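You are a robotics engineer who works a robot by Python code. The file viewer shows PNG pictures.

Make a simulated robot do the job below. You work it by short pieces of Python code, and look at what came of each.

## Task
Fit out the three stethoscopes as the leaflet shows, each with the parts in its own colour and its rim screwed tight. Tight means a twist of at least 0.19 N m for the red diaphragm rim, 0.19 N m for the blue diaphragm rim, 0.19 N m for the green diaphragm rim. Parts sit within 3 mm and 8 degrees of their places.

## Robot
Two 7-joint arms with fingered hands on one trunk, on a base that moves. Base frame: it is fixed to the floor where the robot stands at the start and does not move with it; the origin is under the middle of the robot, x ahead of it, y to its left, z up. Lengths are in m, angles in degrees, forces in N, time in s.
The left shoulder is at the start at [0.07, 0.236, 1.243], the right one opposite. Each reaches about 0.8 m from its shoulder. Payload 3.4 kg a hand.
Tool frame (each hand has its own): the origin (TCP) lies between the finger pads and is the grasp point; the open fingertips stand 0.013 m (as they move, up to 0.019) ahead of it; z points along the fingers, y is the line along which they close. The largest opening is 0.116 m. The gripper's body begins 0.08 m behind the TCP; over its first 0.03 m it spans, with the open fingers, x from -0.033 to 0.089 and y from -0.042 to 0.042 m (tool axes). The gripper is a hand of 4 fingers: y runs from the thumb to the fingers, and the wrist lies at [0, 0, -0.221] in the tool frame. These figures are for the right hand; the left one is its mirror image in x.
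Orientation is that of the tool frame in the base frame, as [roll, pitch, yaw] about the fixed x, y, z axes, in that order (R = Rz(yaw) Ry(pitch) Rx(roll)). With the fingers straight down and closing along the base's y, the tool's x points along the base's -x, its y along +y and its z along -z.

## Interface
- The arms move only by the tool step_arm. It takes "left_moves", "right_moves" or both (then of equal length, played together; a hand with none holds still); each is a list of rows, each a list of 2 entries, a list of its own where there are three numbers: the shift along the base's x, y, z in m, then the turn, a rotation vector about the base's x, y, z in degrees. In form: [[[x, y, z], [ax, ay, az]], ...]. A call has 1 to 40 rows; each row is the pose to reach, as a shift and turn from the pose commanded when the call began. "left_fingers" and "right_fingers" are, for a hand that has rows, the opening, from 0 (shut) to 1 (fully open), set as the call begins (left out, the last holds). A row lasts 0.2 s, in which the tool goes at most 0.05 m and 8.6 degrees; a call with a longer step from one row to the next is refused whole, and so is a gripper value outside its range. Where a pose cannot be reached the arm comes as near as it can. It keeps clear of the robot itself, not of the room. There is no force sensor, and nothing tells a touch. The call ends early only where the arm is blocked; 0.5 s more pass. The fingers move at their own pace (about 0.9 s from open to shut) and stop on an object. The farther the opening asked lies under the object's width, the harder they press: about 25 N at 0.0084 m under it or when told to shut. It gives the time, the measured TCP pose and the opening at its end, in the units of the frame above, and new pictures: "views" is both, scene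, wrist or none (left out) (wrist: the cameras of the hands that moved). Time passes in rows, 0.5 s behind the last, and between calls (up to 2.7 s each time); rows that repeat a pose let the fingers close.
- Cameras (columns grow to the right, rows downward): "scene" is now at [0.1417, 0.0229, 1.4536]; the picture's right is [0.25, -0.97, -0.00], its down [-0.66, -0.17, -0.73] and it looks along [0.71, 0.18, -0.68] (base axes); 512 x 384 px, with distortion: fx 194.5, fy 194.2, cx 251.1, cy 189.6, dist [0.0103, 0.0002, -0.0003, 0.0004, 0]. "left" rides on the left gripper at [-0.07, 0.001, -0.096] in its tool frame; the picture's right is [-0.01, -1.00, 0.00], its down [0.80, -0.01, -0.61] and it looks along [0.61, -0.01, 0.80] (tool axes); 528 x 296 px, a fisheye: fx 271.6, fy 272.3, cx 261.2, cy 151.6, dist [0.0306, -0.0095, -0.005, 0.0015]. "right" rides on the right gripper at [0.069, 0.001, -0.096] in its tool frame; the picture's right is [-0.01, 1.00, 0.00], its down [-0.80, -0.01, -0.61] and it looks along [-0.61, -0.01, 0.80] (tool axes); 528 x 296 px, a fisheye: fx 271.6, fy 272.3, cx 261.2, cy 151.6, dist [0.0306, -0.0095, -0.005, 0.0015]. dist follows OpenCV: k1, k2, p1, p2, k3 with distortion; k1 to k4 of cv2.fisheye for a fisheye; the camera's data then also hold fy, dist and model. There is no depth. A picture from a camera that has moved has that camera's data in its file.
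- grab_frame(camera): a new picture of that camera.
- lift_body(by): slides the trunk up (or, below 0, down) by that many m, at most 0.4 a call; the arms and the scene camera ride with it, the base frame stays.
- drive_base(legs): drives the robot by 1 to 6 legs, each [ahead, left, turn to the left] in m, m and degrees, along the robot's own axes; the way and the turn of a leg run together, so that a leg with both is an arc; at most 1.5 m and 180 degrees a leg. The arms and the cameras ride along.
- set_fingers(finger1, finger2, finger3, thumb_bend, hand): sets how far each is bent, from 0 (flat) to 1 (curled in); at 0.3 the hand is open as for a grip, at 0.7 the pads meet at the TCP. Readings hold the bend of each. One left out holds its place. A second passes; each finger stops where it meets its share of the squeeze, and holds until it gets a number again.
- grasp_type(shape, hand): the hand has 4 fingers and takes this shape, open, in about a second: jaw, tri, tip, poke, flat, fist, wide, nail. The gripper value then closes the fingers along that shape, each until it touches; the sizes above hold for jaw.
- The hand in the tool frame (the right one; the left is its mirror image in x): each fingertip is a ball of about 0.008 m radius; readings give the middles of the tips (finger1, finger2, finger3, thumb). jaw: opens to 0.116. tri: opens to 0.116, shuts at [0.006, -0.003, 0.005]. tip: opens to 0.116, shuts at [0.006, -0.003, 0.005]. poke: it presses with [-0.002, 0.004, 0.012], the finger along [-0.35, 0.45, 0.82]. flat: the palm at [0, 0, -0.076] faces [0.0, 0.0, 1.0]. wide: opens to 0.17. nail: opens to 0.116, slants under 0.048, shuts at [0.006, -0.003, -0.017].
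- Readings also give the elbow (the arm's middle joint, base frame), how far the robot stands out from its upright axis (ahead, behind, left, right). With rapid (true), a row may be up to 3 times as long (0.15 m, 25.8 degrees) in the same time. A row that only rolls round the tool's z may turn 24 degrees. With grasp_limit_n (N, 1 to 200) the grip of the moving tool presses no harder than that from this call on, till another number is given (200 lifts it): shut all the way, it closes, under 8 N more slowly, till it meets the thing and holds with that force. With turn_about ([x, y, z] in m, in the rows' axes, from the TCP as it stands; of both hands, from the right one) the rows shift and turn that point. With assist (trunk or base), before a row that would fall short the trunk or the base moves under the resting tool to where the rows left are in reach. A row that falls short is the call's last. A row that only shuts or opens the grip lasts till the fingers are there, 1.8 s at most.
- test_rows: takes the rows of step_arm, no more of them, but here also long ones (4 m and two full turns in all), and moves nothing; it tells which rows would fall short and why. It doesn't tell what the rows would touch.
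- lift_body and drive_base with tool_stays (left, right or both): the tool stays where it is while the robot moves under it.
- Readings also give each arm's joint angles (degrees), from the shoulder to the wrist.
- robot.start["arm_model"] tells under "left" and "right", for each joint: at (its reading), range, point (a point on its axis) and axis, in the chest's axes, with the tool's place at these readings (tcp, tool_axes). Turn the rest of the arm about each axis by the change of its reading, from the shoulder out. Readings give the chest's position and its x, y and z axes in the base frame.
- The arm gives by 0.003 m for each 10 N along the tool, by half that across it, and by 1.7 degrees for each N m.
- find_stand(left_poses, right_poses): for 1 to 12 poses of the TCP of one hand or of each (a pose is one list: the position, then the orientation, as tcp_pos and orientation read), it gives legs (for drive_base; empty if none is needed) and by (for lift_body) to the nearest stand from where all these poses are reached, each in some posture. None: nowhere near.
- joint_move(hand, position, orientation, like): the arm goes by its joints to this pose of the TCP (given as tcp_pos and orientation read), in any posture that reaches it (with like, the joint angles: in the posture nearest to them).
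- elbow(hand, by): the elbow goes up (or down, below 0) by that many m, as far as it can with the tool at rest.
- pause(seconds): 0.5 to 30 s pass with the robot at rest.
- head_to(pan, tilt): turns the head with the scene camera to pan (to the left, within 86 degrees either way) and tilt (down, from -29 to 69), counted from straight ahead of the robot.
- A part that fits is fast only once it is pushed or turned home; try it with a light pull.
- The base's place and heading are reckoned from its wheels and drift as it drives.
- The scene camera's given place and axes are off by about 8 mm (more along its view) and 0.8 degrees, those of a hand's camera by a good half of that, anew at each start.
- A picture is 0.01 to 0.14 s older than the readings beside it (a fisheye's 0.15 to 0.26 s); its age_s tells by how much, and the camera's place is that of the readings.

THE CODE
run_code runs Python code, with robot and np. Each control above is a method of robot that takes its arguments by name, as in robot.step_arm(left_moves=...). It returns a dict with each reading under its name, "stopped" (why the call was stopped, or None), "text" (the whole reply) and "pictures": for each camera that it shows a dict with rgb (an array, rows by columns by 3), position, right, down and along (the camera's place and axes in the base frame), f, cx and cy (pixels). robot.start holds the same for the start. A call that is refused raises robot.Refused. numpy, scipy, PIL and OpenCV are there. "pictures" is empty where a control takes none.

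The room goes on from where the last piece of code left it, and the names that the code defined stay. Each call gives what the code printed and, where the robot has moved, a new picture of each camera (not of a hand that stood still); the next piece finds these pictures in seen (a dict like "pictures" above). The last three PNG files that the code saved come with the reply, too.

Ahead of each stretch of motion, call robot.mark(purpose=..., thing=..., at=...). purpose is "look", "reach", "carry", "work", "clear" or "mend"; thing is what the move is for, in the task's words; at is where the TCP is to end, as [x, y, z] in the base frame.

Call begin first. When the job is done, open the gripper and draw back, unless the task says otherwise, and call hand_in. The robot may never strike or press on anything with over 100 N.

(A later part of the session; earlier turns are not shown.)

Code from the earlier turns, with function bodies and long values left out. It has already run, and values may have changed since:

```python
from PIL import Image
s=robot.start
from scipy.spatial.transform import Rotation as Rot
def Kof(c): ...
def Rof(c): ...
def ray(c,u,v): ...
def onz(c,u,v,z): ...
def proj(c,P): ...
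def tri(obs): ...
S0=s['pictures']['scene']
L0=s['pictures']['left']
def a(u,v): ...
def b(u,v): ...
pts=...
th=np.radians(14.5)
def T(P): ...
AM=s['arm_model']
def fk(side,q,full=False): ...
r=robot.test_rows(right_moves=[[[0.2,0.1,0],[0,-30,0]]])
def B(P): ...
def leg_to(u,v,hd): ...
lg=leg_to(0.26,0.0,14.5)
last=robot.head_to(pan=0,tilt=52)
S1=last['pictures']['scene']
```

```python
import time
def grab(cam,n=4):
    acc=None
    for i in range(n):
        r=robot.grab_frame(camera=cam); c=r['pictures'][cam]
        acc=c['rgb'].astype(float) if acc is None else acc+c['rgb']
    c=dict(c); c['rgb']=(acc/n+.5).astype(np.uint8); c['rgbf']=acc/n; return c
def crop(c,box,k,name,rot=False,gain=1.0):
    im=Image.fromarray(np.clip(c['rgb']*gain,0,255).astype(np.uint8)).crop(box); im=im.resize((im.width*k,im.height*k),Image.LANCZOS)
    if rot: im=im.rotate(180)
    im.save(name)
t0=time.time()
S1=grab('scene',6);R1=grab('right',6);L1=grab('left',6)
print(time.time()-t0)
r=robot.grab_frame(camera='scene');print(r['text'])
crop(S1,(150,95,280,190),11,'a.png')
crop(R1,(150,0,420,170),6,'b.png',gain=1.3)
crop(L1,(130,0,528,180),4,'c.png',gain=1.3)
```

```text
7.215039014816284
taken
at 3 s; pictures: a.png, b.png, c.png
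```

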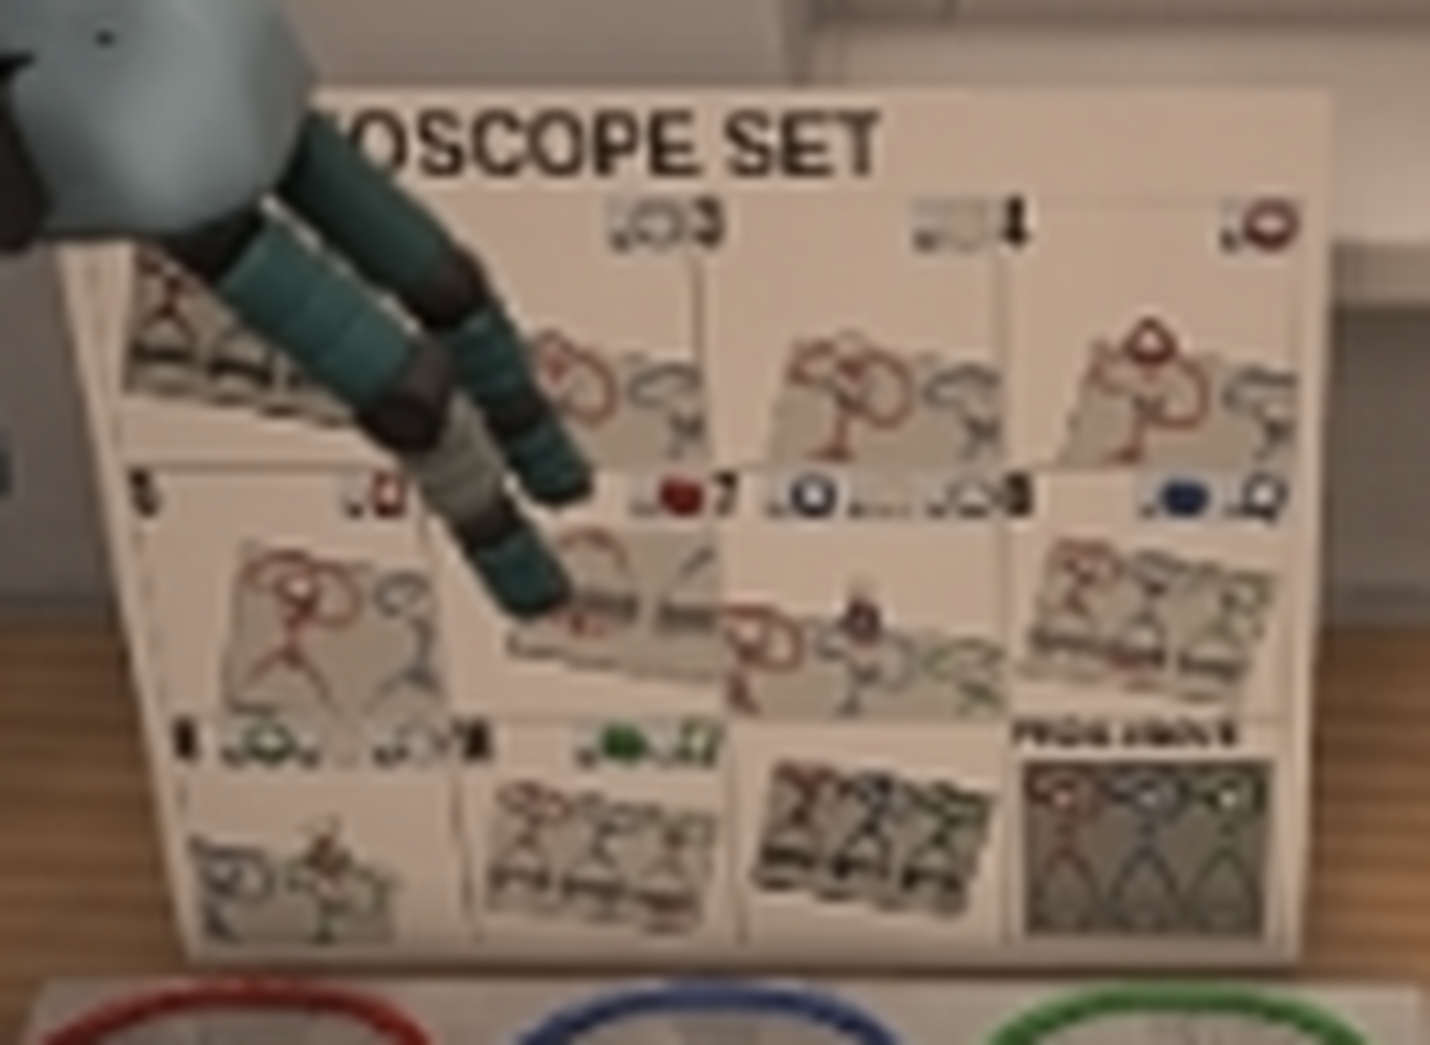

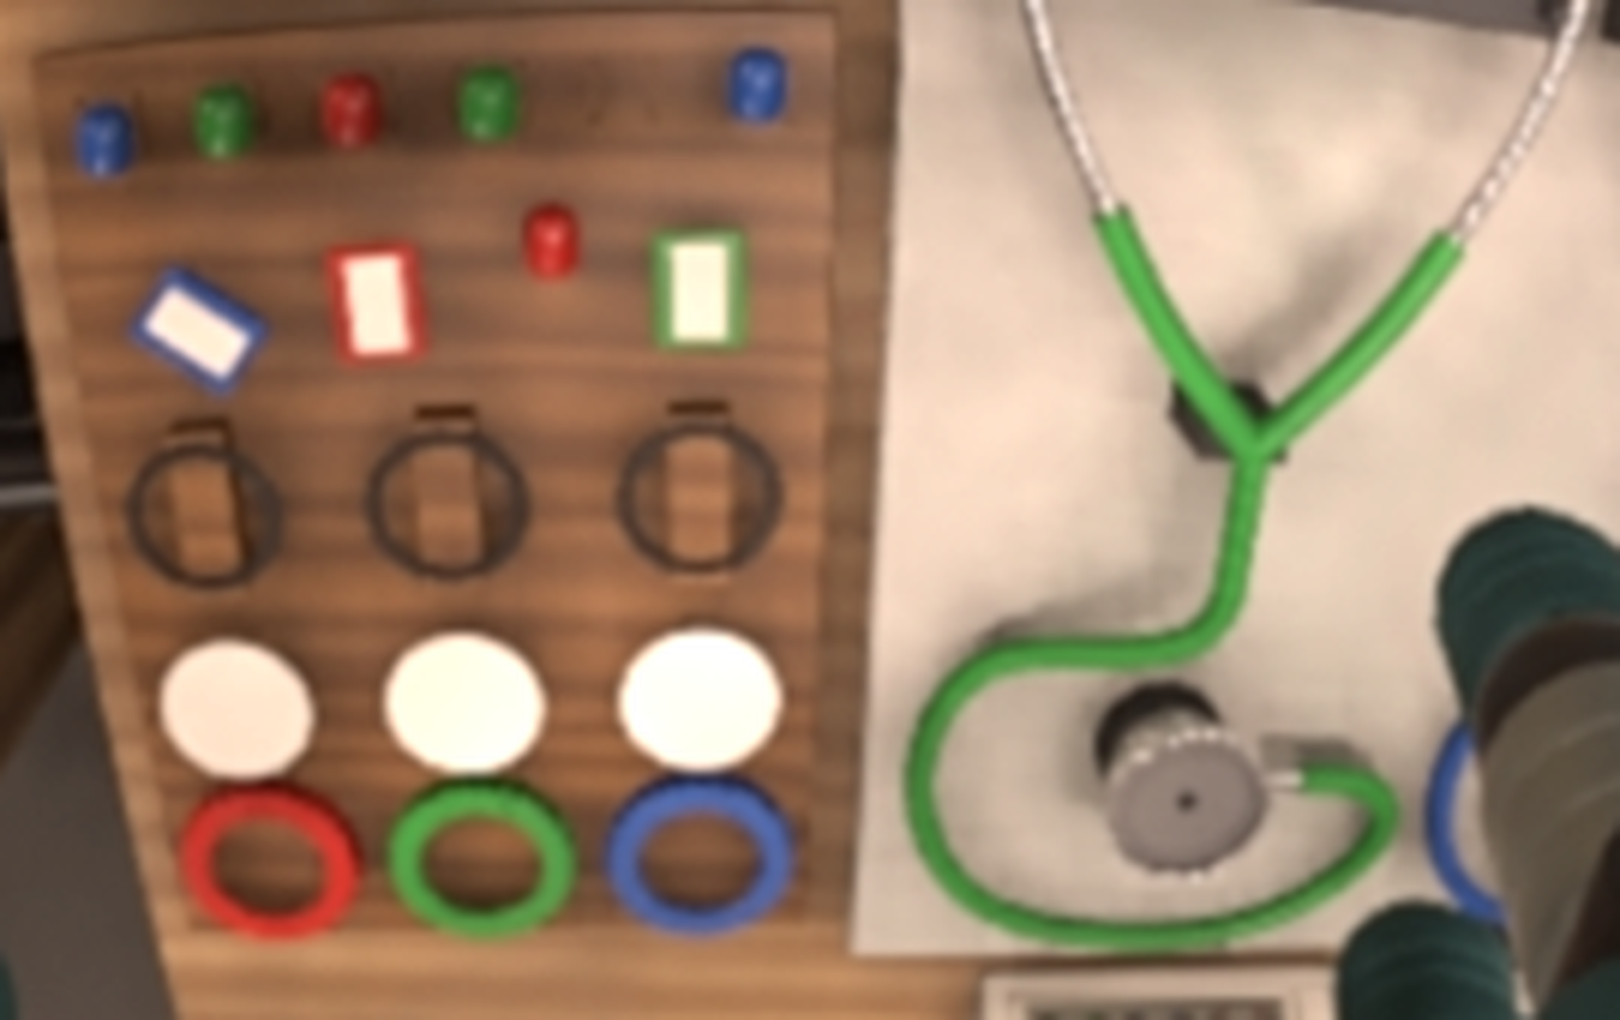

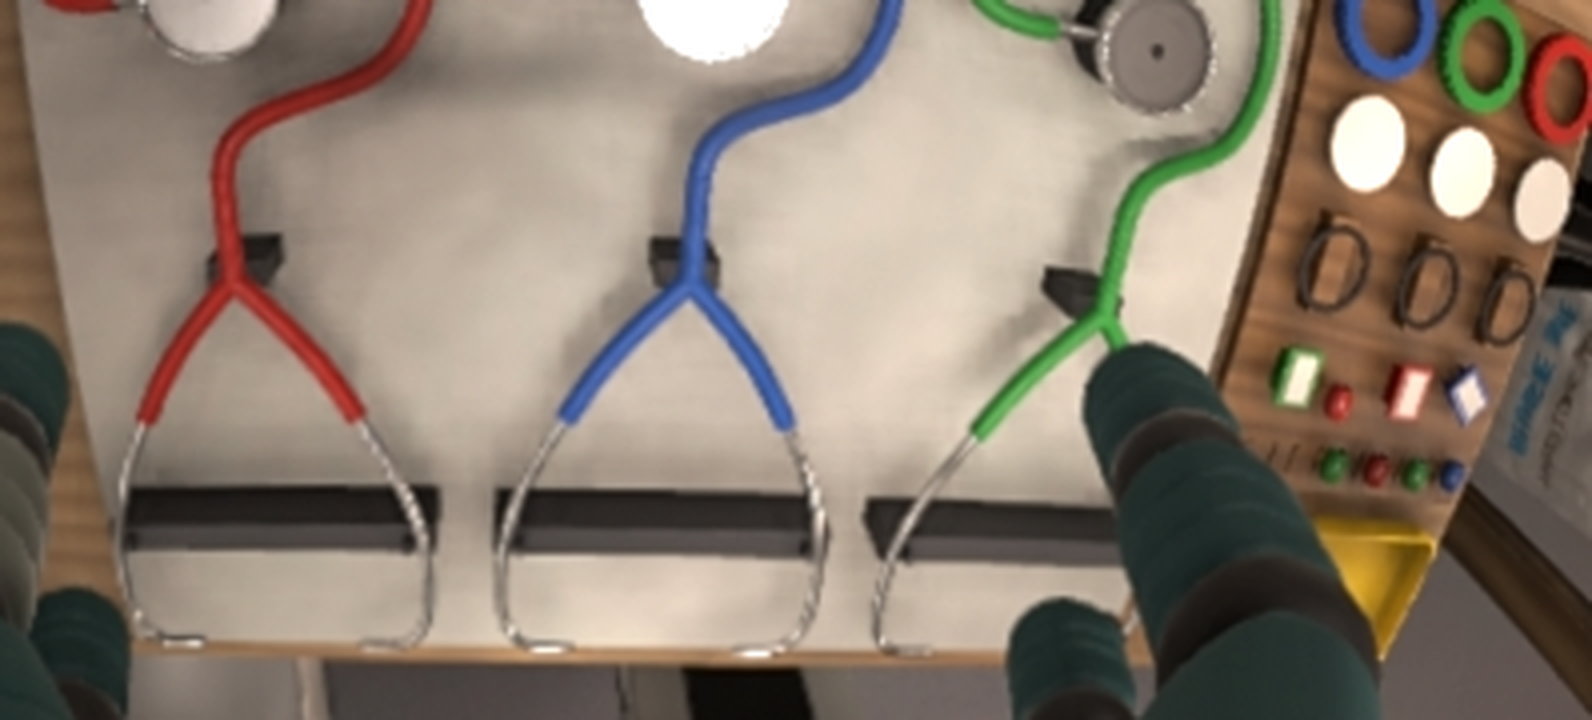

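```python
def mk(c,x0,y0,k): return lambda u,v:(c,x0+(u+.5)/k-.5,y0+(v+.5)/k-.5)
sb=mk(S1,0,0,3); rb=mk(R1,150,0,6); lb=mk(L1,130,0,4)
P1={'diaL':[sb(885,611),rb(700,700),lb(1368,143)],'diaM':[sb(938,611),rb(465,703),lb(1463,171)],'diaR':[sb(992,611),rb(237,709),lb(1543,200)],
'rimB':[sb(879,577),rb(700,857),lb(1385,22)],'rimR':[sb(980,576),rb(270,862),lb(1563,88)],
'gasL':[sb(892,655),rb(700,497),lb(1333,268)],'gasM':[sb(948,655),rb(448,503),lb(1428,288)],'gasR':[sb(1005,655),rb(206,515),lb(1508,308)],
'tagG':[sb(899,698),rb(700,290),lb(1300,377)],'tagR':[sb(971,697),rb(376,304),lb(1411,392)],'tagB':[sb(1011,695),rb(200,332),lb(1469,396)],
'tipR0':[sb(933,710),rb(551,241),lb(1339,402)],'tipG1':[sb(952,742),rb(489,103),lb(1334,466)],'tipR1':[sb(982,741),rb(351,110),lb(1377,469)],'tipG2':[sb(1012,742),rb(224,122),lb(1416,473)],'tipB2':[sb(1041,740),rb(105,140),lb(1452,475)],
'chestG':[sb(776,589),rb(1186,801),lb(1157,51)],'yokeG':[sb(777,666),rb(1254,450),lb(1104,316)],'yokeB':[sb(627,665),lb(692,284)],'yokeR':[sb(477,665),lb(234,282)],
'endRL':[sb(383,827),lb(205,641)],'endRR':[sb(461,827),lb(362,645)],'endBL':[sb(563,827),lb(572,649)],'endBR':[sb(642,827),lb(735,652)],'endGL':[sb(742,827),lb(930,652)]}
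for k,v in P1.items():
    P,e=tri(v); print(k,T(P),e)
```

```text
diaL [ 0.7929 -0.1607  0.8455] [[1.0, 0.4], [0.5, 2.8], [-2.1, 0.6]]
diaM [ 0.793  -0.2255  0.8458] [[1.1, 0.4], [0.6, 3.0], [-2.1, 0.6]]
diaR [ 0.7924 -0.2904  0.8469] [[1.0, 0.4], [0.5, 2.9], [-1.9, 0.5]]
rimB [ 0.8481 -0.1605  0.8409] [[0.7, 0.5], [0.5, 2.2], [-1.3, 0.3]]
rimR [ 0.8501 -0.291   0.8406] [[0.8, 0.5], [0.4, 2.9], [-1.7, 0.4]]
gasL [ 0.7327 -0.1608  0.8448] [[1.1, 0.3], [0.4, 2.8], [-2.1, 0.7]]
gasM [ 0.7328 -0.2256  0.8455] [[1.2, 0.2], [0.5, 2.9], [-2.2, 0.7]]
gasR [ 0.7327 -0.2904  0.8464] [[1.0, 0.1], [0.3, 2.7], [-2.0, 0.6]]
tagG [ 0.6777 -0.1606  0.8464] [[1.3, 0.4], [0.5, 3.3], [-2.1, 0.9]]
tagR [ 0.6787 -0.2391  0.8471] [[1.2, 0.4], [0.7, 3.2], [-1.8, 0.7]]
tagB [ 0.682  -0.2838  0.8478] [[1.3, 0.1], [0.7, 2.6], [-1.8, 0.6]]
tipR0 [ 0.6657 -0.1963  0.842 ] [[1.2, 0.4], [0.6, 3.1], [-1.8, 0.8]]
tipG1 [ 0.6304 -0.2096  0.8422] [[1.2, 0.2], [0.5, 2.7], [-1.8, 0.8]]
tipR1 [ 0.631  -0.2417  0.8424] [[1.4, 0.4], [0.9, 3.1], [-1.7, 0.8]]
tipG2 [ 0.6309 -0.273   0.8423] [[1.4, 0.1], [0.7, 2.7], [-1.8, 0.7]]
tipB2 [ 0.6324 -0.3032  0.8432] [[1.3, 0.2], [0.7, 2.8], [-1.6, 0.7]]
chestG [ 0.8105 -0.027   0.8685] [[0.9, 0.2], [-0.2, 2.4], [-2.9, 1.2]]
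yokeG [ 0.7048 -0.0267  0.8719] [[1.3, -0.0], [0.1, 2.2], [-3.0, 1.2]]
yokeB [0.707  0.1384 0.8724] [[1.0, -0.4], [-2.2, 0.8]]
yokeR [0.7074 0.304  0.8693] [[0.8, -0.0], [-1.5, 0.6]]
endRL [0.5396 0.3402 0.8711] [[0.8, -0.0], [-0.9, 0.4]]
endRR [0.5393 0.268  0.8724] [[1.0, -0.1], [-1.2, 0.5]]
endBL [0.539  0.1749 0.8735] [[0.8, -0.2], [-1.2, 0.5]]
endBR [0.5389 0.1024 0.8749] [[0.9, -0.3], [-1.3, 0.5]]
endGL [0.5393 0.0107 0.8754] [[1.0, -0.6], [-1.6, 0.5]]
at 3 s; pictures: none, as the robot has not moved
```

```python
from scipy.optimize import least_squares
def Rz(d): return Rot.from_euler('z',d,degrees=True).as_matrix()
def Ry(d): return Rot.from_euler('y',d,degrees=True).as_matrix()
def Rx(d): return Rot.from_euler('x',d,degrees=True).as_matrix()
DOWN=np.diag([-1.,1,-1])
def ikall(side,p,R,n=36):
    # closed form, ideal SRS model, chest axes. returns list of (q,elbow)
    m=AM[side]; S=np.array(m['point'][1]); W=p-0.2215*R[:,2]; d=np.linalg.norm(W-S); l1,l2=0.275,0.305
    if d>l1+l2-0.001 or d<0.182: return []
    ax=(W-S)/d; a_=(l1*l1-l2*l2+d*d)/(2*d); h=np.sqrt(l1*l1-a_*a_)
    e1=np.array([0,0,-1.]);e1=e1-ax*(ax@e1);e1/=np.linalg.norm(e1);e2=np.cross(ax,e1)
    A=[np.array(x)/np.linalg.norm(x) for x in m['axis']];P=np.array(m['point']);at=np.array(m['at'])
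    u0=(P[3]-P[1]);u0/=np.linalg.norm(u0);f0=P[5]-P[3];f0/=np.linalg.norm(f0);T0=np.array(m['tool_axes']).T
    def rot(a,t): return Rot.from_rotvec(a*t).as_matrix()
    def ang(a,x,y):
        x=x-a*(a@x);y=y-a*(a@y);return np.arctan2(a@np.cross(x,y),x@y)
    def pk2(w1,w2,x,y):
        c=w1@w2;al=(c*(w2@x)-w1@y)/(c*c-1);be=(c*(w1@y)-w2@x)/(c*c-1);cr=np.cross(w1,w2)
        g2=(1-al*al-be*be-2*al*be*c)/(cr@cr)
        if g2<0: return []
        o=[]
        for g in (np.sqrt(g2),-np.sqrt(g2)):
            z=al*w1+be*w2+g*cr;o.append((ang(w1,z,y),ang(w2,x,z)))
        return o
    out=[]
    for ph in (np.linspace(-np.pi,np.pi,n,endpoint=False) if np.isscalar(n) else np.radians(n)):
        E=S+a_*ax+h*(np.cos(ph)*e1+np.sin(ph)*e2);u=(E-S)/l1;f=(W-E)/l2
        for t1,t2 in pk2(A[0],A[1],u0,u):
            R12=rot(A[0],t1)@rot(A[1],t2);t4=np.arccos(np.clip(u@f,-1,1))-np.arccos(u0@f0)
            f1=rot(A[3],t4)@f0;t3=ang(A[2],f1,R12.T@f);R4=R12@rot(A[2],t3)@rot(A[3],t4)
            for t5,t6 in pk2(A[4],A[5],T0[:,2],R4.T@R[:,2]):
                R6=R4@rot(A[4],t5)@rot(A[5],t6);t7=ang(A[6],T0[:,0],R6.T@R[:,0])
                q=(at+np.degrees([t1,t2,t3,t4,t5,t6,t7])+180)%360-180
                rg=np.array(m['range']);mg=np.minimum(q-rg[:,0],rg[:,1]-q)
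                out.append((q,E,mg,np.degrees(ph)))
    return out
def tochest(st,P,Rt):
    u,v,h,z=st; return Rz(-h)@(np.array(P)-[u,v,z]),Rz(-h)@Rt
q=last['right_joint angles'];p,R=fk('right',q);o=ikall('right',p,R,72);o.sort(key=lambda t:np.abs(t[0]-q).sum());print(q,o[0])
tg={'rimR':((.85,-.29,.84),0),'rimB':((.85,-.16,.84),0),'tipB2':((.631,-.303,.842),0),'tipB1':((.631,-.146,.842),0),'chR':((.81,.304,.87),0),'chG':((.81,-.027,.87),0),
'eRL':((.539,.34,.873),-90),'eRR':((.539,.268,.873),90),'eGL':((.539,.01,.873),-90),'eGR':((.539,-.063,.873),90)}
for st in [(0.204,0.087,45,1.243),(0.215,0.08,40,1.243),(0.24,0.09,30,1.243)]:
  print(st)
  for k,(P,y) in tg.items():
    p,R=tochest(st,P,Rz(y)@DOWN);o=[t for t in ikall('right',p,R) if t[0][5]>0 ];o.sort(key=lambda t:-t[2][[0,1,2,4,5]].min())
    print(' ',k,p,np.round(o[0][0]) if o else None,o[0][1] if o else '',round(o[0][3]) if o else '')
```

```text
[-24.5, 139.9, 41.3, 122.5, -48.7, 71.8, 144.4] (array([-24.6619, 139.7274,  41.5284, 122.5036, -48.8542,  71.9753, 144.5371]), array([ 0.1779, -0.3985,  0.1923]), array([ 41.3381,   7.2726, 105.4716,  21.4964, 115.1458,  43.0247,  27.4629]), np.float64(-130.0))
(0.204, 0.087, 45, 1.243)
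  rimR [ 0.1902 -0.7234 -0.403 ] [-24.  91. -42.  57. -39.  41.  78.] [ 0.0963 -0.5092  0.0142] -160
  rimB [ 0.2821 -0.6314 -0.403 ] [-19.  94. -32.  78. -71.  43. 114.] [ 0.0988 -0.5077  0.0286] -140
  tipB2 [ 0.0262 -0.5777 -0.401 ] [   7.  109. -106.  108.   81.    8.  -41.] [ 0.0743 -0.4889  0.1083] 170
  tipB1 [ 0.1372 -0.4667 -0.401 ] [  39.  110. -106.  129. -132.   32.  176.] [ 0.0145 -0.4874  0.099 ] -150
  chR [ 0.5819 -0.2751 -0.373 ] [ 72.  23. -93.  55. -98.  73. 169.] [ 0.3061 -0.3604 -0.0531] -100
  chG [ 0.3479 -0.5091 -0.373 ] [-21.  93. -14.  99. -92.  55. 145.] [ 0.099  -0.5081  0.0248] -120
  eRL [ 0.4158 -0.058  -0.37  ] [  77.   15. -108.   99. -106.   72.  -47.] [ 0.3244 -0.3256 -0.0343] -100
  eRR [ 0.3649 -0.1089 -0.37  ] [  78.   28. -110.  116. -112.   72.  138.] [ 0.2986 -0.3811 -0.028 ] -100
  eGL [ 0.1824 -0.2913 -0.37  ] [  -2.   96.  -59.  152. -147.   60.  -60.] [ 0.0901 -0.506   0.0475] -120
  eGR [ 0.1308 -0.3429 -0.37  ] [  63.  111. -126.  153. -146.   57.  101.] [-0.0249 -0.4854  0.0717] -130
(0.215, 0.08, 40, 1.243)
  rimR [ 0.2486 -0.6916 -0.403 ] [ 34.  84. -84.  63. -68.  45.  99.] [ 0.0896 -0.5101  0.005 ] -140
  rimB [ 0.3322 -0.592  -0.403 ] [ 26.  82. -61.  80. -92.  55. 126.] [ 0.0949 -0.5095 -0.0085] -120
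  tipB2 [ 0.0725 -0.5608 -0.401 ] [  27.  111. -109.  112. -108.   10.  141.] [ 0.0326 -0.4846  0.1131] -170
  tipB1 [ 0.1734 -0.4405 -0.401 ] [  43.  105. -104.  131. -130.   40.  174.] [ 0.0215 -0.4956  0.0792] -140
  chR [ 0.5998 -0.2109 -0.373 ] [  70.   11.  -82.   45. -107.   79.  164.] [ 0.3222 -0.3085 -0.0713] -90
  chG [ 0.387  -0.4644 -0.373 ] [  62.   75.  -91.   98. -102.   63.  156.] [ 0.1228 -0.5053 -0.0048] -110
  eRL [ 0.4153 -0.0091 -0.37  ] [  71.    7.  -99.   92. -110.   80.  -52.] [ 0.3278 -0.2898 -0.0675] -90
  eRR [ 0.369  -0.0642 -0.37  ] [  78.   19. -110.  110. -110.   72.  137.] [ 0.3191 -0.3408 -0.0301] -100
  eGL [ 0.2032 -0.2619 -0.37  ] [ -43.   78.  -10.  151. -142.   76.  -76.] [ 0.0564 -0.5075 -0.0429] -90
  eGR [ 0.1563 -0.3178 -0.37  ] [  68.  101. -126.  153. -144.   64.  104.] [ 0.01   -0.5012  0.0464] -120
(0.24, 0.09, 30, 1.243)
  rimR [ 0.3383 -0.6341 -0.403 ] [ 38.  77. -70.  66. -87.  57. 107.] [ 0.1116 -0.5065 -0.0223] -120
  rimB [ 0.4033 -0.5215 -0.403 ] [ 50.  70. -79.  81. -99.  62. 132.] [ 0.1385 -0.4996 -0.0317] -110
  tipB2 [ 0.1421 -0.5358 -0.401 ] [  41.  109. -106.  115. -110.   28.  136.] [ 0.0131 -0.4894  0.093 ] -150
  tipB1 [ 0.2206 -0.3999 -0.401 ] [  33.   97.  -88.  132. -129.   48.  171.] [ 0.0566 -0.5054  0.055 ] -130
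  chR [ 0.6006 -0.0997 -0.373 ] [  70.   -7.  -79.   31. -111.   80.  158.] [ 0.3316 -0.2191 -0.0716] -90
  chG [ 0.4351 -0.3863 -0.373 ] [  59.   63.  -83.   97. -107.   71.  156.] [ 0.1715 -0.4877 -0.0365] -100
  eRL [ 0.3839  0.067  -0.37  ] [  58.   -6.  -87.   85. -122.   93.  -61.] [ 0.3116 -0.2283 -0.1245] -70
  eRR [ 0.3479  0.0047 -0.37  ] [  71.    7. -104.  105. -112.   80.  132.] [ 0.3284 -0.2883 -0.066 ] -90
  eGL [ 0.2189 -0.2188 -0.37  ] [  72.   63. -121.  149. -135.   75.  -56.] [ 0.1756 -0.4883 -0.0125] -100
  eGR [ 0.1824 -0.282  -0.37  ] [ -21.   98.  -41.  153. -147.   59.  109.] [ 0.1079 -0.504   0.0469] -120
at 3 s; pictures: none, as the robot has not moved
```

```python
s0=mk(S0,0,0,3); r1=mk(R1,0,0,1)
for k,v in {'TR':[sb(813,310),s0(791,342)],'BR':[sb(806,548),s0(789,527),r1(315,162)],'BL':[sb(500,548),s0(541,527)]}.items():
    P,e=tri(v);print(k,T(P),e)
def Rtab(R): return Rz(14.5)@R
def cur(side):
    return T(last[side+'_tcp_pos']), Rz(-14.5)@Rot.from_euler('xyz',last[side+'_orientation'],degrees=True).as_matrix()
print(cur('left'),cur('right'))
st0=(0.2646,0.002,0.0,1.243)
for nm,P,pit,yw in [('look1',(0.84,0.2,1.06),95,0),('look2',(0.86,0.05,1.02),95,-5),('park',(0.62,0.2,1.0),90,0)]:
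    R=Rz(yw)@Ry(-pit)@DOWN
    p,R_=tochest(st0,P,R)
    print(nm,R[:,2],R[:,0])
    for q,E,mg,ph in ikall('left',p,R_,18):
        if mg.min()>3 and np.abs(q[2])<147: print('  ',ph,np.round(q),E+[0.2646,0,1.243])
```

```text
TR [ 1.034  -0.0662  1.0997] [[0.8, -0.2], [-0.6, 0.2]]
BR [ 0.8868 -0.0685  0.8526] [[0.8, 0.5], [-0.2, 0.7], [1.3, 2.9]]
BL [0.884 0.333 0.859] [[-0.1, -0.0], [0.1, 0.0]]
(array([0.775 , 0.1968, 1.145 ]), array([[-1.    ,  0.    , -0.    ],
       [ 0.    ,  1.    , -0.0017],
       [ 0.    , -0.0017, -1.    ]])) (array([ 0.635 , -0.1693,  1.1381]), array([[-1.    , -0.    ,  0.0017],
       [-0.    ,  1.    ,  0.0017],
       [-0.0017,  0.0017, -1.    ]]))
look1 [0.9962 0.     0.0872] [ 0.0872  0.     -0.9962]
   -20.000000000000004 [ -2. -10.   5. 116.  18. -20.  63.] [0.3232 0.1581 0.9797]
   0.0 [ -2.   6.  -6. 116. -19. -21. 113.] [0.3256 0.2368 0.9684]
   20.000000000000004 [  2.  22. -18. 116. 140.  30. -33.] [0.3437 0.3133 0.9797]
   20.000000000000004 [  2.  22. -18. 116. -40. -30. 147.] [0.3437 0.3133 0.9797]
   40.00000000000001 [ 10.  37. -32. 116. 134.  41. -12.] [0.3752 0.3786 1.0123]
   40.00000000000001 [ 10.  37. -32. 116. -46. -41. 168.] [0.3752 0.3786 1.0123]
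   59.999999999999986 [ 25.  49. -52. 116. 133.  53.   3.] [0.4164 0.4247 1.0622]
   80.00000000000001 [ 47.  56. -81. 116. 135.  64.  17.] [0.4623 0.446  1.1235]
   80.00000000000001 [  47.   56.  -81.  116.  -45.  -64. -163.] [0.4623 0.446  1.1235]
   99.99999999999999 [  72.   54. -112.  116.  139.   76.   29.] [0.5074 0.4401 1.1886]
   99.99999999999999 [  72.   54. -112.  116.  -41.  -76. -151.] [0.5074 0.4401 1.1886]
   120.00000000000001 [  91.   45. -137.  116.  146.   86.   42.] [0.5461 0.4075 1.2499]
   120.00000000000001 [  91.   45. -137.  116.  -34.  -86. -138.] [0.5461 0.4075 1.2499]
look2 [ 0.9924 -0.0868  0.0872] [ 0.0868 -0.0076 -0.9962]
   -20.000000000000004 [  3. -12. -16.  97. 119.  12. -42.] [0.3475 0.151  0.9823]
   -20.000000000000004 [  3. -12. -16.  97. -61. -12. 138.] [0.3475 0.151  0.9823]
   0.0 [  9.   1. -29.  97. 113.  26. -21.] [0.3737 0.2129 0.9726]
   0.0 [  9.   1. -29.  97. -67. -26. 159.] [0.3737 0.2129 0.9726]
   20.000000000000004 [ 17.  13. -43.  97. 116.  39. -10.] [0.4116 0.2683 0.9823]
   40.00000000000001 [ 28.  22. -59.  97. 121.  51.  -0.] [0.4567 0.3107 1.0102]
   59.999999999999986 [ 42.  27. -77.  97. 128.  63.  10.] [0.5035 0.3348 1.0531]
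   80.00000000000001 [ 57.  28. -97.  97. 136.  73.  20.] [0.5464 0.3379 1.1056]
   80.00000000000001 [  57.   28.  -97.   97.  -44.  -73. -160.] [0.5464 0.3379 1.1056]
   99.99999999999999 [  71.   24. -116.   97.  146.   82.   31.] [0.5803 0.3194 1.1615]
   99.99999999999999 [  71.   24. -116.   97.  -34.  -82. -149.] [0.5803 0.3194 1.1615]
   120.00000000000001 [  83.   16. -133.   97.  158.   89.   43.] [0.6009 0.2816 1.214 ]
   120.00000000000001 [  83.   16. -133.   97.  -22.  -89. -137.] [0.6009 0.2816 1.214 ]
park [ 1.  0. -0.] [-0.  0. -1.]
   -40.00000000000001 [-56.  -8.   0. 139. -46.   9. 131.] [0.1097 0.1703 1.0942]
   -40.00000000000001 [-56.  -8.   0. 139. 134.  -9. -49.] [0.1097 0.1703 1.0942]
   -20.000000000000004 [-54.  11.  -6. 139.  69.  13.  23.] [0.1108 0.2591 1.0806]
   -20.000000000000004 [ -54.   11.   -6.  139. -111.  -13. -157.] [0.1108 0.2591 1.0806]
   0.0 [-49.  29. -14. 139.  89.  31.  10.] [0.1414 0.3434 1.0759]
   20.000000000000004 [-40.  46. -26. 139.  96.  49.  10.] [0.1978 0.4131 1.0806]
   40.00000000000001 [159. 132. 126. 139.  96.  67.   2.] [0.2734 0.4597 1.0942]
   40.00000000000001 [-22.  60. -48. 139. 101.  67.  13.] [0.2734 0.4597 1.0942]
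   40.00000000000001 [ -22.   60.  -48.  139.  -79.  -67. -167.] [0.2734 0.4597 1.0942]
   59.999999999999986 [ 12.  67. -86. 139. 104.  84.  17.] [0.3589 0.4777 1.115 ]
   59.999999999999986 [  12.   67.  -86.  139.  -76.  -84. -163.] [0.3589 0.4777 1.115 ]
   80.00000000000001 [  47.   62. -127.  139.  108.  101.   21.] [0.444  0.4648 1.1406]
   80.00000000000001 [  47.   62. -127.  139.  -72. -101. -159.] [0.444  0.4648 1.1406]
at 3 s; pictures: none, as the robot has not moved
```

```python
from scipy.spatial.transform import Slerp
cmd={}
def setcmd(side):
    cmd[side]=(np.array(last[side+'_tcp_pos']),Rot.from_euler('xyz',last[side+'_orientation'],degrees=True).as_matrix())
setcmd('left')
def cmdT(side='left'): return T(cmd[side][0]),Rz(-14.5)@cmd[side][1]
def LR(y=0,tilt=0):
    # left hand, table frame. y=0: camera on the far side, looking back. tilt: fingers lean the way the camera looks
    return Rz(y)@DOWN@Ry(tilt)
def mkrows(wps,side='left',v=0.04,w=7.5):
    # wps: list of (P_table,R_table[,v[,w]])
    p0,R0_=cmd[side]; p,R=p0,R0_; rows=[]
    for wp in wps:
        P=B(wp[0]);Rn=Rz(14.5)@wp[1];vv=wp[2] if len(wp)>2 else v;ww=wp[3] if len(wp)>3 else w
        rv=Rot.from_matrix(Rn@R.T).as_rotvec()
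        n=max(1,int(np.ceil(max(np.linalg.norm(P-p)/vv,np.degrees(np.linalg.norm(rv))/ww)-1e-6)))
        for i in range(1,n+1):
            Pi=p+(P-p)*i/n;Ri=Rot.from_rotvec(rv*i/n).as_matrix()@R
            rows.append([(Pi-p0).tolist(),Rot.from_matrix(Ri@R0_.T).as_rotvec(degrees=True).tolist()])
        p,R=P,Rn
    return rows,(p,R)
def state(side='left'):
    p,R=cur(side);pc,Rc=cmdT(side)
    print('t',last['time_s'],'stopped',last['stopped'],'tcpT',p,'err mm',np.round((p-pc)*1e3,1),'rot err',np.round(Rot.from_matrix(R@Rc.T).as_rotvec(degrees=True),2),'w',last[side+'_gripper_width'],'q',last[side+'_joint angles'],'elb',T(last[side+'_elbow']),'chest',T(last['chest position']))
def go(wps,side='left',test=False,v=0.04,w=7.5,quiet=False,**kw):
    global last
    rows,end=mkrows(wps,side,v,w)
    if test:
        print(len(rows),robot.test_rows(**{side+'_moves':rows})['text']);return
    last=robot.step_arm(**{side+'_moves':rows},**kw)
    cmd[side]=end
    if last['stopped']: print(last['text'])
    if not quiet: state(side)
CAML=np.array([-0.07,0.001,-0.096])
def camto(C,R): return np.array(C)-R@CAML
st0=(0.2646,0.002,0.0,1.243)
for nm,C,y,tl in [('A',(0.785,0.20,1.09),190,22),('A2',(0.785,0.20,1.09),180,22),('B',(0.785,0.05,1.08),180,22)]:
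    R=LR(y,tl);P=camto(C,R);p,R_=tochest(st0,P,R);print(nm,P,R[:,2])
    for q,E,mg,ph in ikall('left',p,R_,[60,80,100]):
        if mg.min()>0 and q[5]>0: print('  ',ph,np.round(q),E+[0.2646,0,1.243])
for y in (0,60,120,-60):
    p,R_=tochest(st0,(0.775,0.197,1.145),LR(y));print(y,[np.round(t[0]) for t in ikall('left',p,R_,[90]) if t[0][5]>0 and t[2][:6].min()>0])
RA=LR(185,22);PA=camto((0.785,0.205,1.09),RA)
p0=cmdT()[0]
wps=[(p0+(PA-p0)*f,LR(185*f,22*f)) for f in np.linspace(0,1,25)[1:]]
go(wps,test=True,w=8.5)
```

```text
A [0.8842 0.2185 1.0272] [ 0.3689  0.065  -0.9272]
   59.99999999999999 [  68.   34.  -57.   82. -128.   92.  137.] [0.557  0.3655 1.1545]
   80.0 [  81.   39.  -78.   82. -115.   82.  143.] [0.5597 0.3853 1.2092]
   100.0 [  96.   39. -101.   82. -103.   70.  147.] [0.561  0.3852 1.2675]
A2 [0.8859 0.201  1.0272] [ 0.3746 -0.     -0.9272]
   59.99999999999999 [  68.   34.  -57.   82. -125.   90.  128.] [0.5582 0.3636 1.1547]
   80.0 [  81.   38.  -78.   82. -113.   79.  134.] [0.561  0.3833 1.2093]
   100.0 [  96.   38. -101.   82. -101.   67.  137.] [0.5623 0.3832 1.2674]
B [0.8859 0.051  1.0172] [ 0.3746 -0.     -0.9272]
   59.99999999999999 [  73.   12.  -64.   69. -131.   89.  139.] [0.5932 0.2625 1.1637]
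   80.0 [  82.   15.  -82.   69. -117.   80.  145.] [0.6011 0.2773 1.2094]
   100.0 [  93.   14. -100.   69. -103.   70.  149.] [0.6029 0.2766 1.2579]
0 [array([104.,  40., -88.,  86., -80., 102., -43.])]
60 [array([104.,  40., -88.,  86., -80., 102.,  17.])]
120 [array([104.,  40., -88.,  86., -80., 102.,  77.])]
-60 [array([ 104.,   40.,  -88.,   86.,  -80.,  102., -103.])]
24 left hand would fall short: row 24 (row 24: joint 7 at its end (1 is at the shoulder); short by 0.001 m and 44.0 degrees; another posture of the arm reaches the last pose; with assist the robot looks for a place from which the rows are in reach)
left fingertips at the last pose, as now bent (base frame): [[0.81, 0.361, 1.015], [0.843, 0.373, 1.029], [0.799, 0.497, 1.029], [0.766, 0.485, 1.015]]
at 3 s; pictures: scene
```

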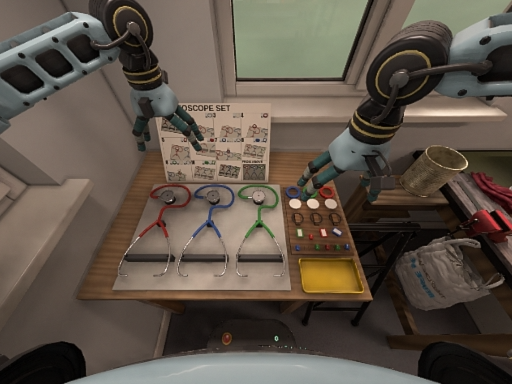

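```python
def mkrows(wps,side='left',v=0.04,w=7.5):
    p0,R0_=cmd[side]; p,R=p0,R0_; rows=[]; prev=np.zeros(3)
    for wp in wps:
        P=B(wp[0]);Rn=Rz(14.5)@wp[1];vv=wp[2] if len(wp)>2 else v;ww=wp[3] if len(wp)>3 else w
        rv=Rot.from_matrix(Rn@R.T).as_rotvec()
        n=max(1,int(np.ceil(max(np.linalg.norm(P-p)/vv,np.degrees(np.linalg.norm(rv))/ww)-1e-6)))
        for i in range(1,n+1):
            Pi=p+(P-p)*i/n;Ri=Rot.from_rotvec(rv*i/n).as_matrix()@R
            r=Rot.from_matrix(Ri@R0_.T).as_rotvec(degrees=True);a_=np.linalg.norm(r)
            if a_>1e-3:
                cands=[r/a_*(a_+360*k) for k in (-1,0,1)];r=min(cands,key=lambda c:np.linalg.norm(c-prev))
            prev=r
            rows.append([(Pi-p0).tolist(),r.tolist()])
        p,R=P,Rn
    return rows,(p,R)
RA=LR(183,22);PA=camto((0.785,0.21,1.09),RA)
wps=[(p0+(PA-p0)*f,LR(183*f,22*f)) for f in np.linspace(0,1,24)[1:]]
rows,_=mkrows(wps,w=8.5);t=robot.test_rows(left_moves=rows);print(len(rows),t['text'])
if 'fall short: row' not in t['text']:
    robot.mark(purpose="look",thing="leaflet",at=B(PA).tolist())
    go(wps,w=8.5)
    LA=grab('left',6); crop(LA,(0,0,528,296),3,'a.png',rot=True)
```

```text
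23 every row is in reach
left fingertips at the last pose, as now bent (base frame): [[0.807, 0.362, 1.015], [0.841, 0.373, 1.029], [0.801, 0.499, 1.029], [0.768, 0.488, 1.015]]
t 9.3 stopped None tcpT [0.8833 0.2144 1.0262] err mm [-2.4 -1.9 -1. ] rot err [ 0.01 -0.1  -0.1 ] w 0.116 q [96.2, 40.4, -100.9, 83.7, -101.3, 68.6, 139.5] elb [0.5564 0.394  1.2622] chest [0.2633 0.0022 1.244 ]
at 9 s; pictures: scene, left, a.png
```

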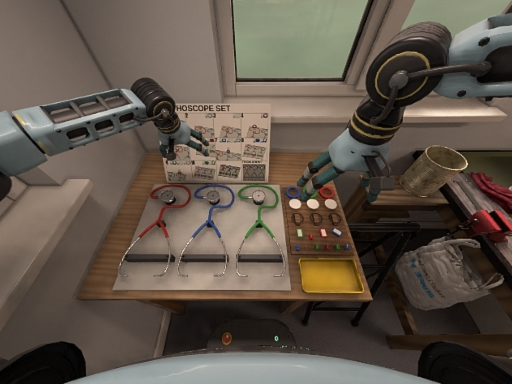

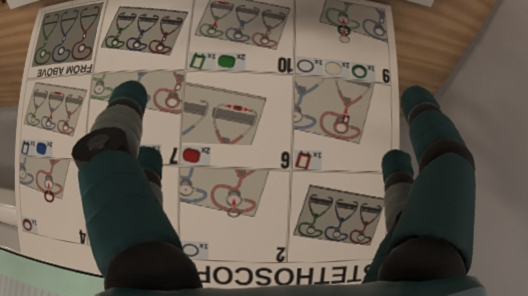

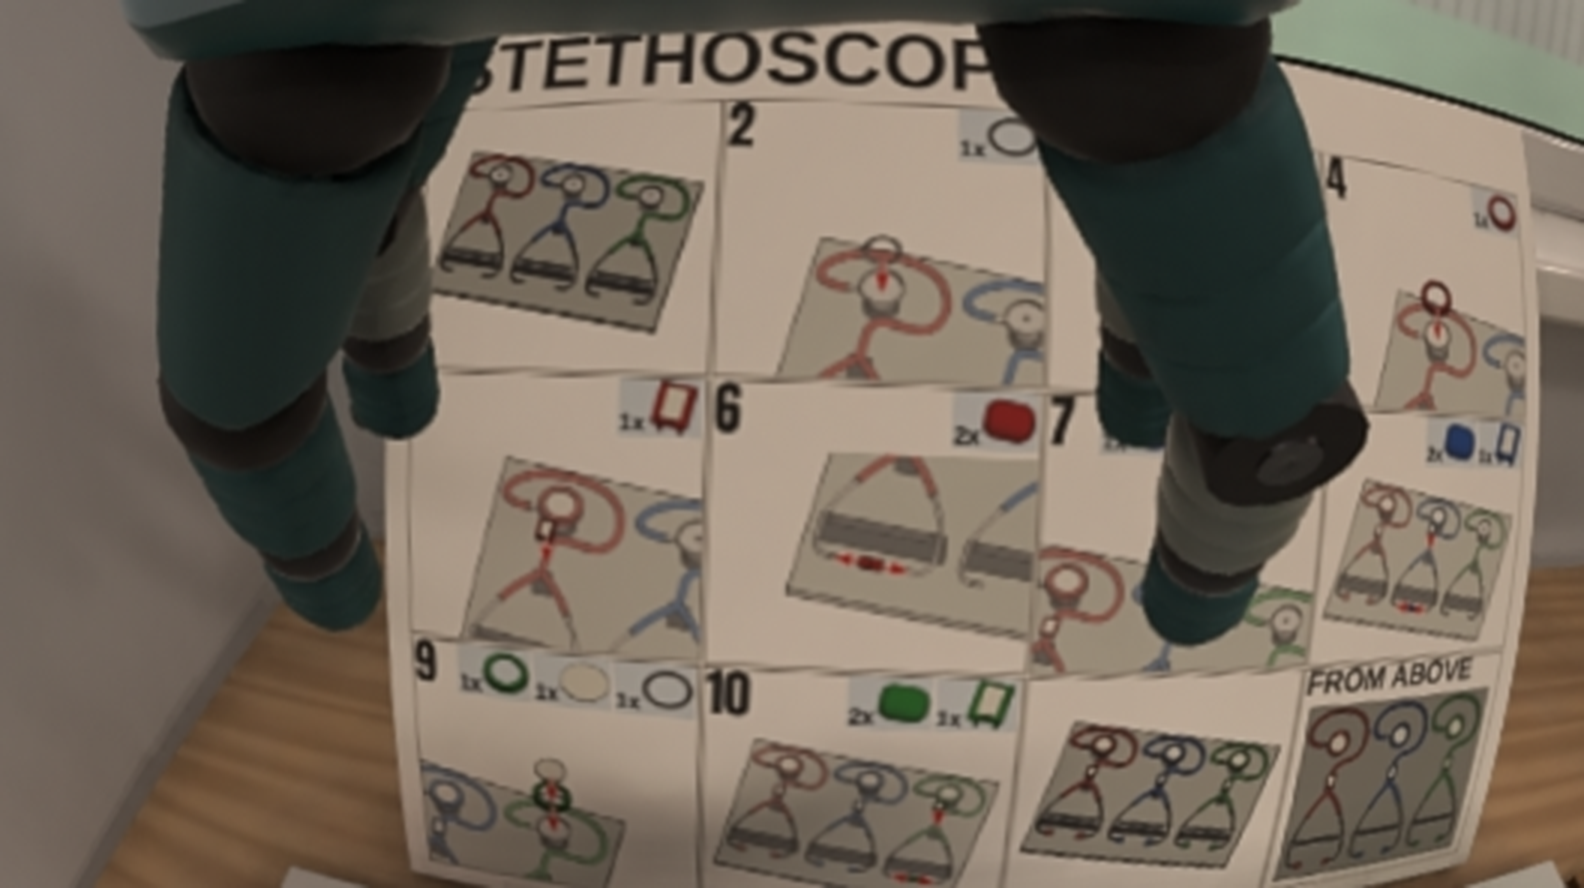

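```python
la=lambda u,v:(LA,527-((u+.5)/3-.5),295-((v+.5)/3-.5))
sa=mk(S1,150,95,11)
for k,v in {'4':[la(1336,177),sa(1016,222)],'7':[la(1060,418),sa(727,493)],'9':[la(426,662),sa(186,742)],'FAtr':[la(1486,688),sa(1272,762)],'FAtl':[la(1308,709),sa(1023,763)],'FAbl':[la(1278,882),sa(1023,935)],'TR':[la(1519,68),sa(1333,92)]}.items():
    P,e=tri(v);print(k,T(P),e)
RB=LR(180,19);PB=camto((0.795,0.025,1.03),RB);print(PB)
rows,_=mkrows([(PB,RB)]);t=robot.test_rows(left_moves=rows);print(len(rows),t['text'])
print([T(p) for p in t['left fingertips at the last pose, as now bent (base frame)']])
```

```text
4 [1.0465 0.0355 1.0469] [[0.5, 1.0], [0.2, 0.3]]
7 [1.008  0.1387 0.967 ] [[0.3, 1.0], [0.1, 0.3]]
9 [0.9183 0.3155 0.9353] [[-0.6, -0.7], [-0.2, -0.1]]
FAtr [ 0.9547 -0.0535  0.8859] [[-0.2, 2.5], [-0.1, 0.7]]
FAtl [0.9556 0.0373 0.8849] [[-0.4, 2.4], [-0.1, 0.7]]
FAbl [0.9168 0.0391 0.8322] [[-1.3, 3.3], [-0.4, 0.9]]
TR [ 1.0543 -0.0613  1.0968] [[-3.5, -6.5], [-1.2, -2.4]]
[0.8924 0.026  0.962 ]
6 every row is in reach
left fingertips at the last pose, as now bent (base frame): [[0.858, 0.18, 0.951], [0.892, 0.189, 0.963], [0.859, 0.316, 0.963], [0.825, 0.307, 0.951]]
[array([ 0.8757, -0.0406,  0.951 ]), array([ 0.9109, -0.0404,  0.963 ]), array([0.9108, 0.0909, 0.963 ]), array([0.8756, 0.0907, 0.951 ])]
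at 9 s; pictures: scene
```

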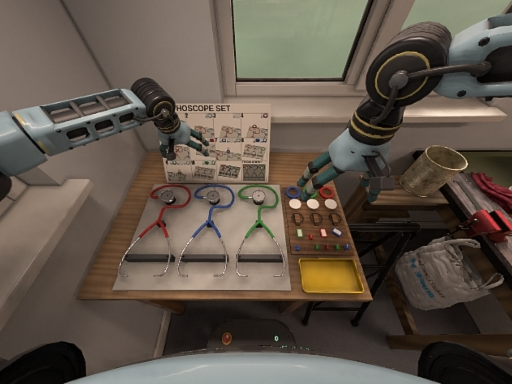

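```python
RB=LR(180,19);PB=camto((0.812,0.02,1.018),RB)
robot.mark(purpose="look",thing="leaflet",at=B(PB).tolist())
go([(PB,RB)])
LB=grab('left',8); crop(LB,(0,0,528,296),3,'a.png',rot=True,gain=1.3)
crop(LB,(140,20,340,150),8,'b.png',rot=True,gain=1.5)
```

```text
t 11.3 stopped None tcpT [0.9091 0.019  0.9491] err mm [-0.3 -2.  -0.9] rot err [0.  0.  0.1] w 0.116 q [84.7, 0.5, -99.5, 45.6, -101.8, 66.4, 139.7] elb [0.6016 0.2107 1.2154] chest [0.2644 0.0012 1.2448]
at 11 s; pictures: scene, left, a.png, b.png
```

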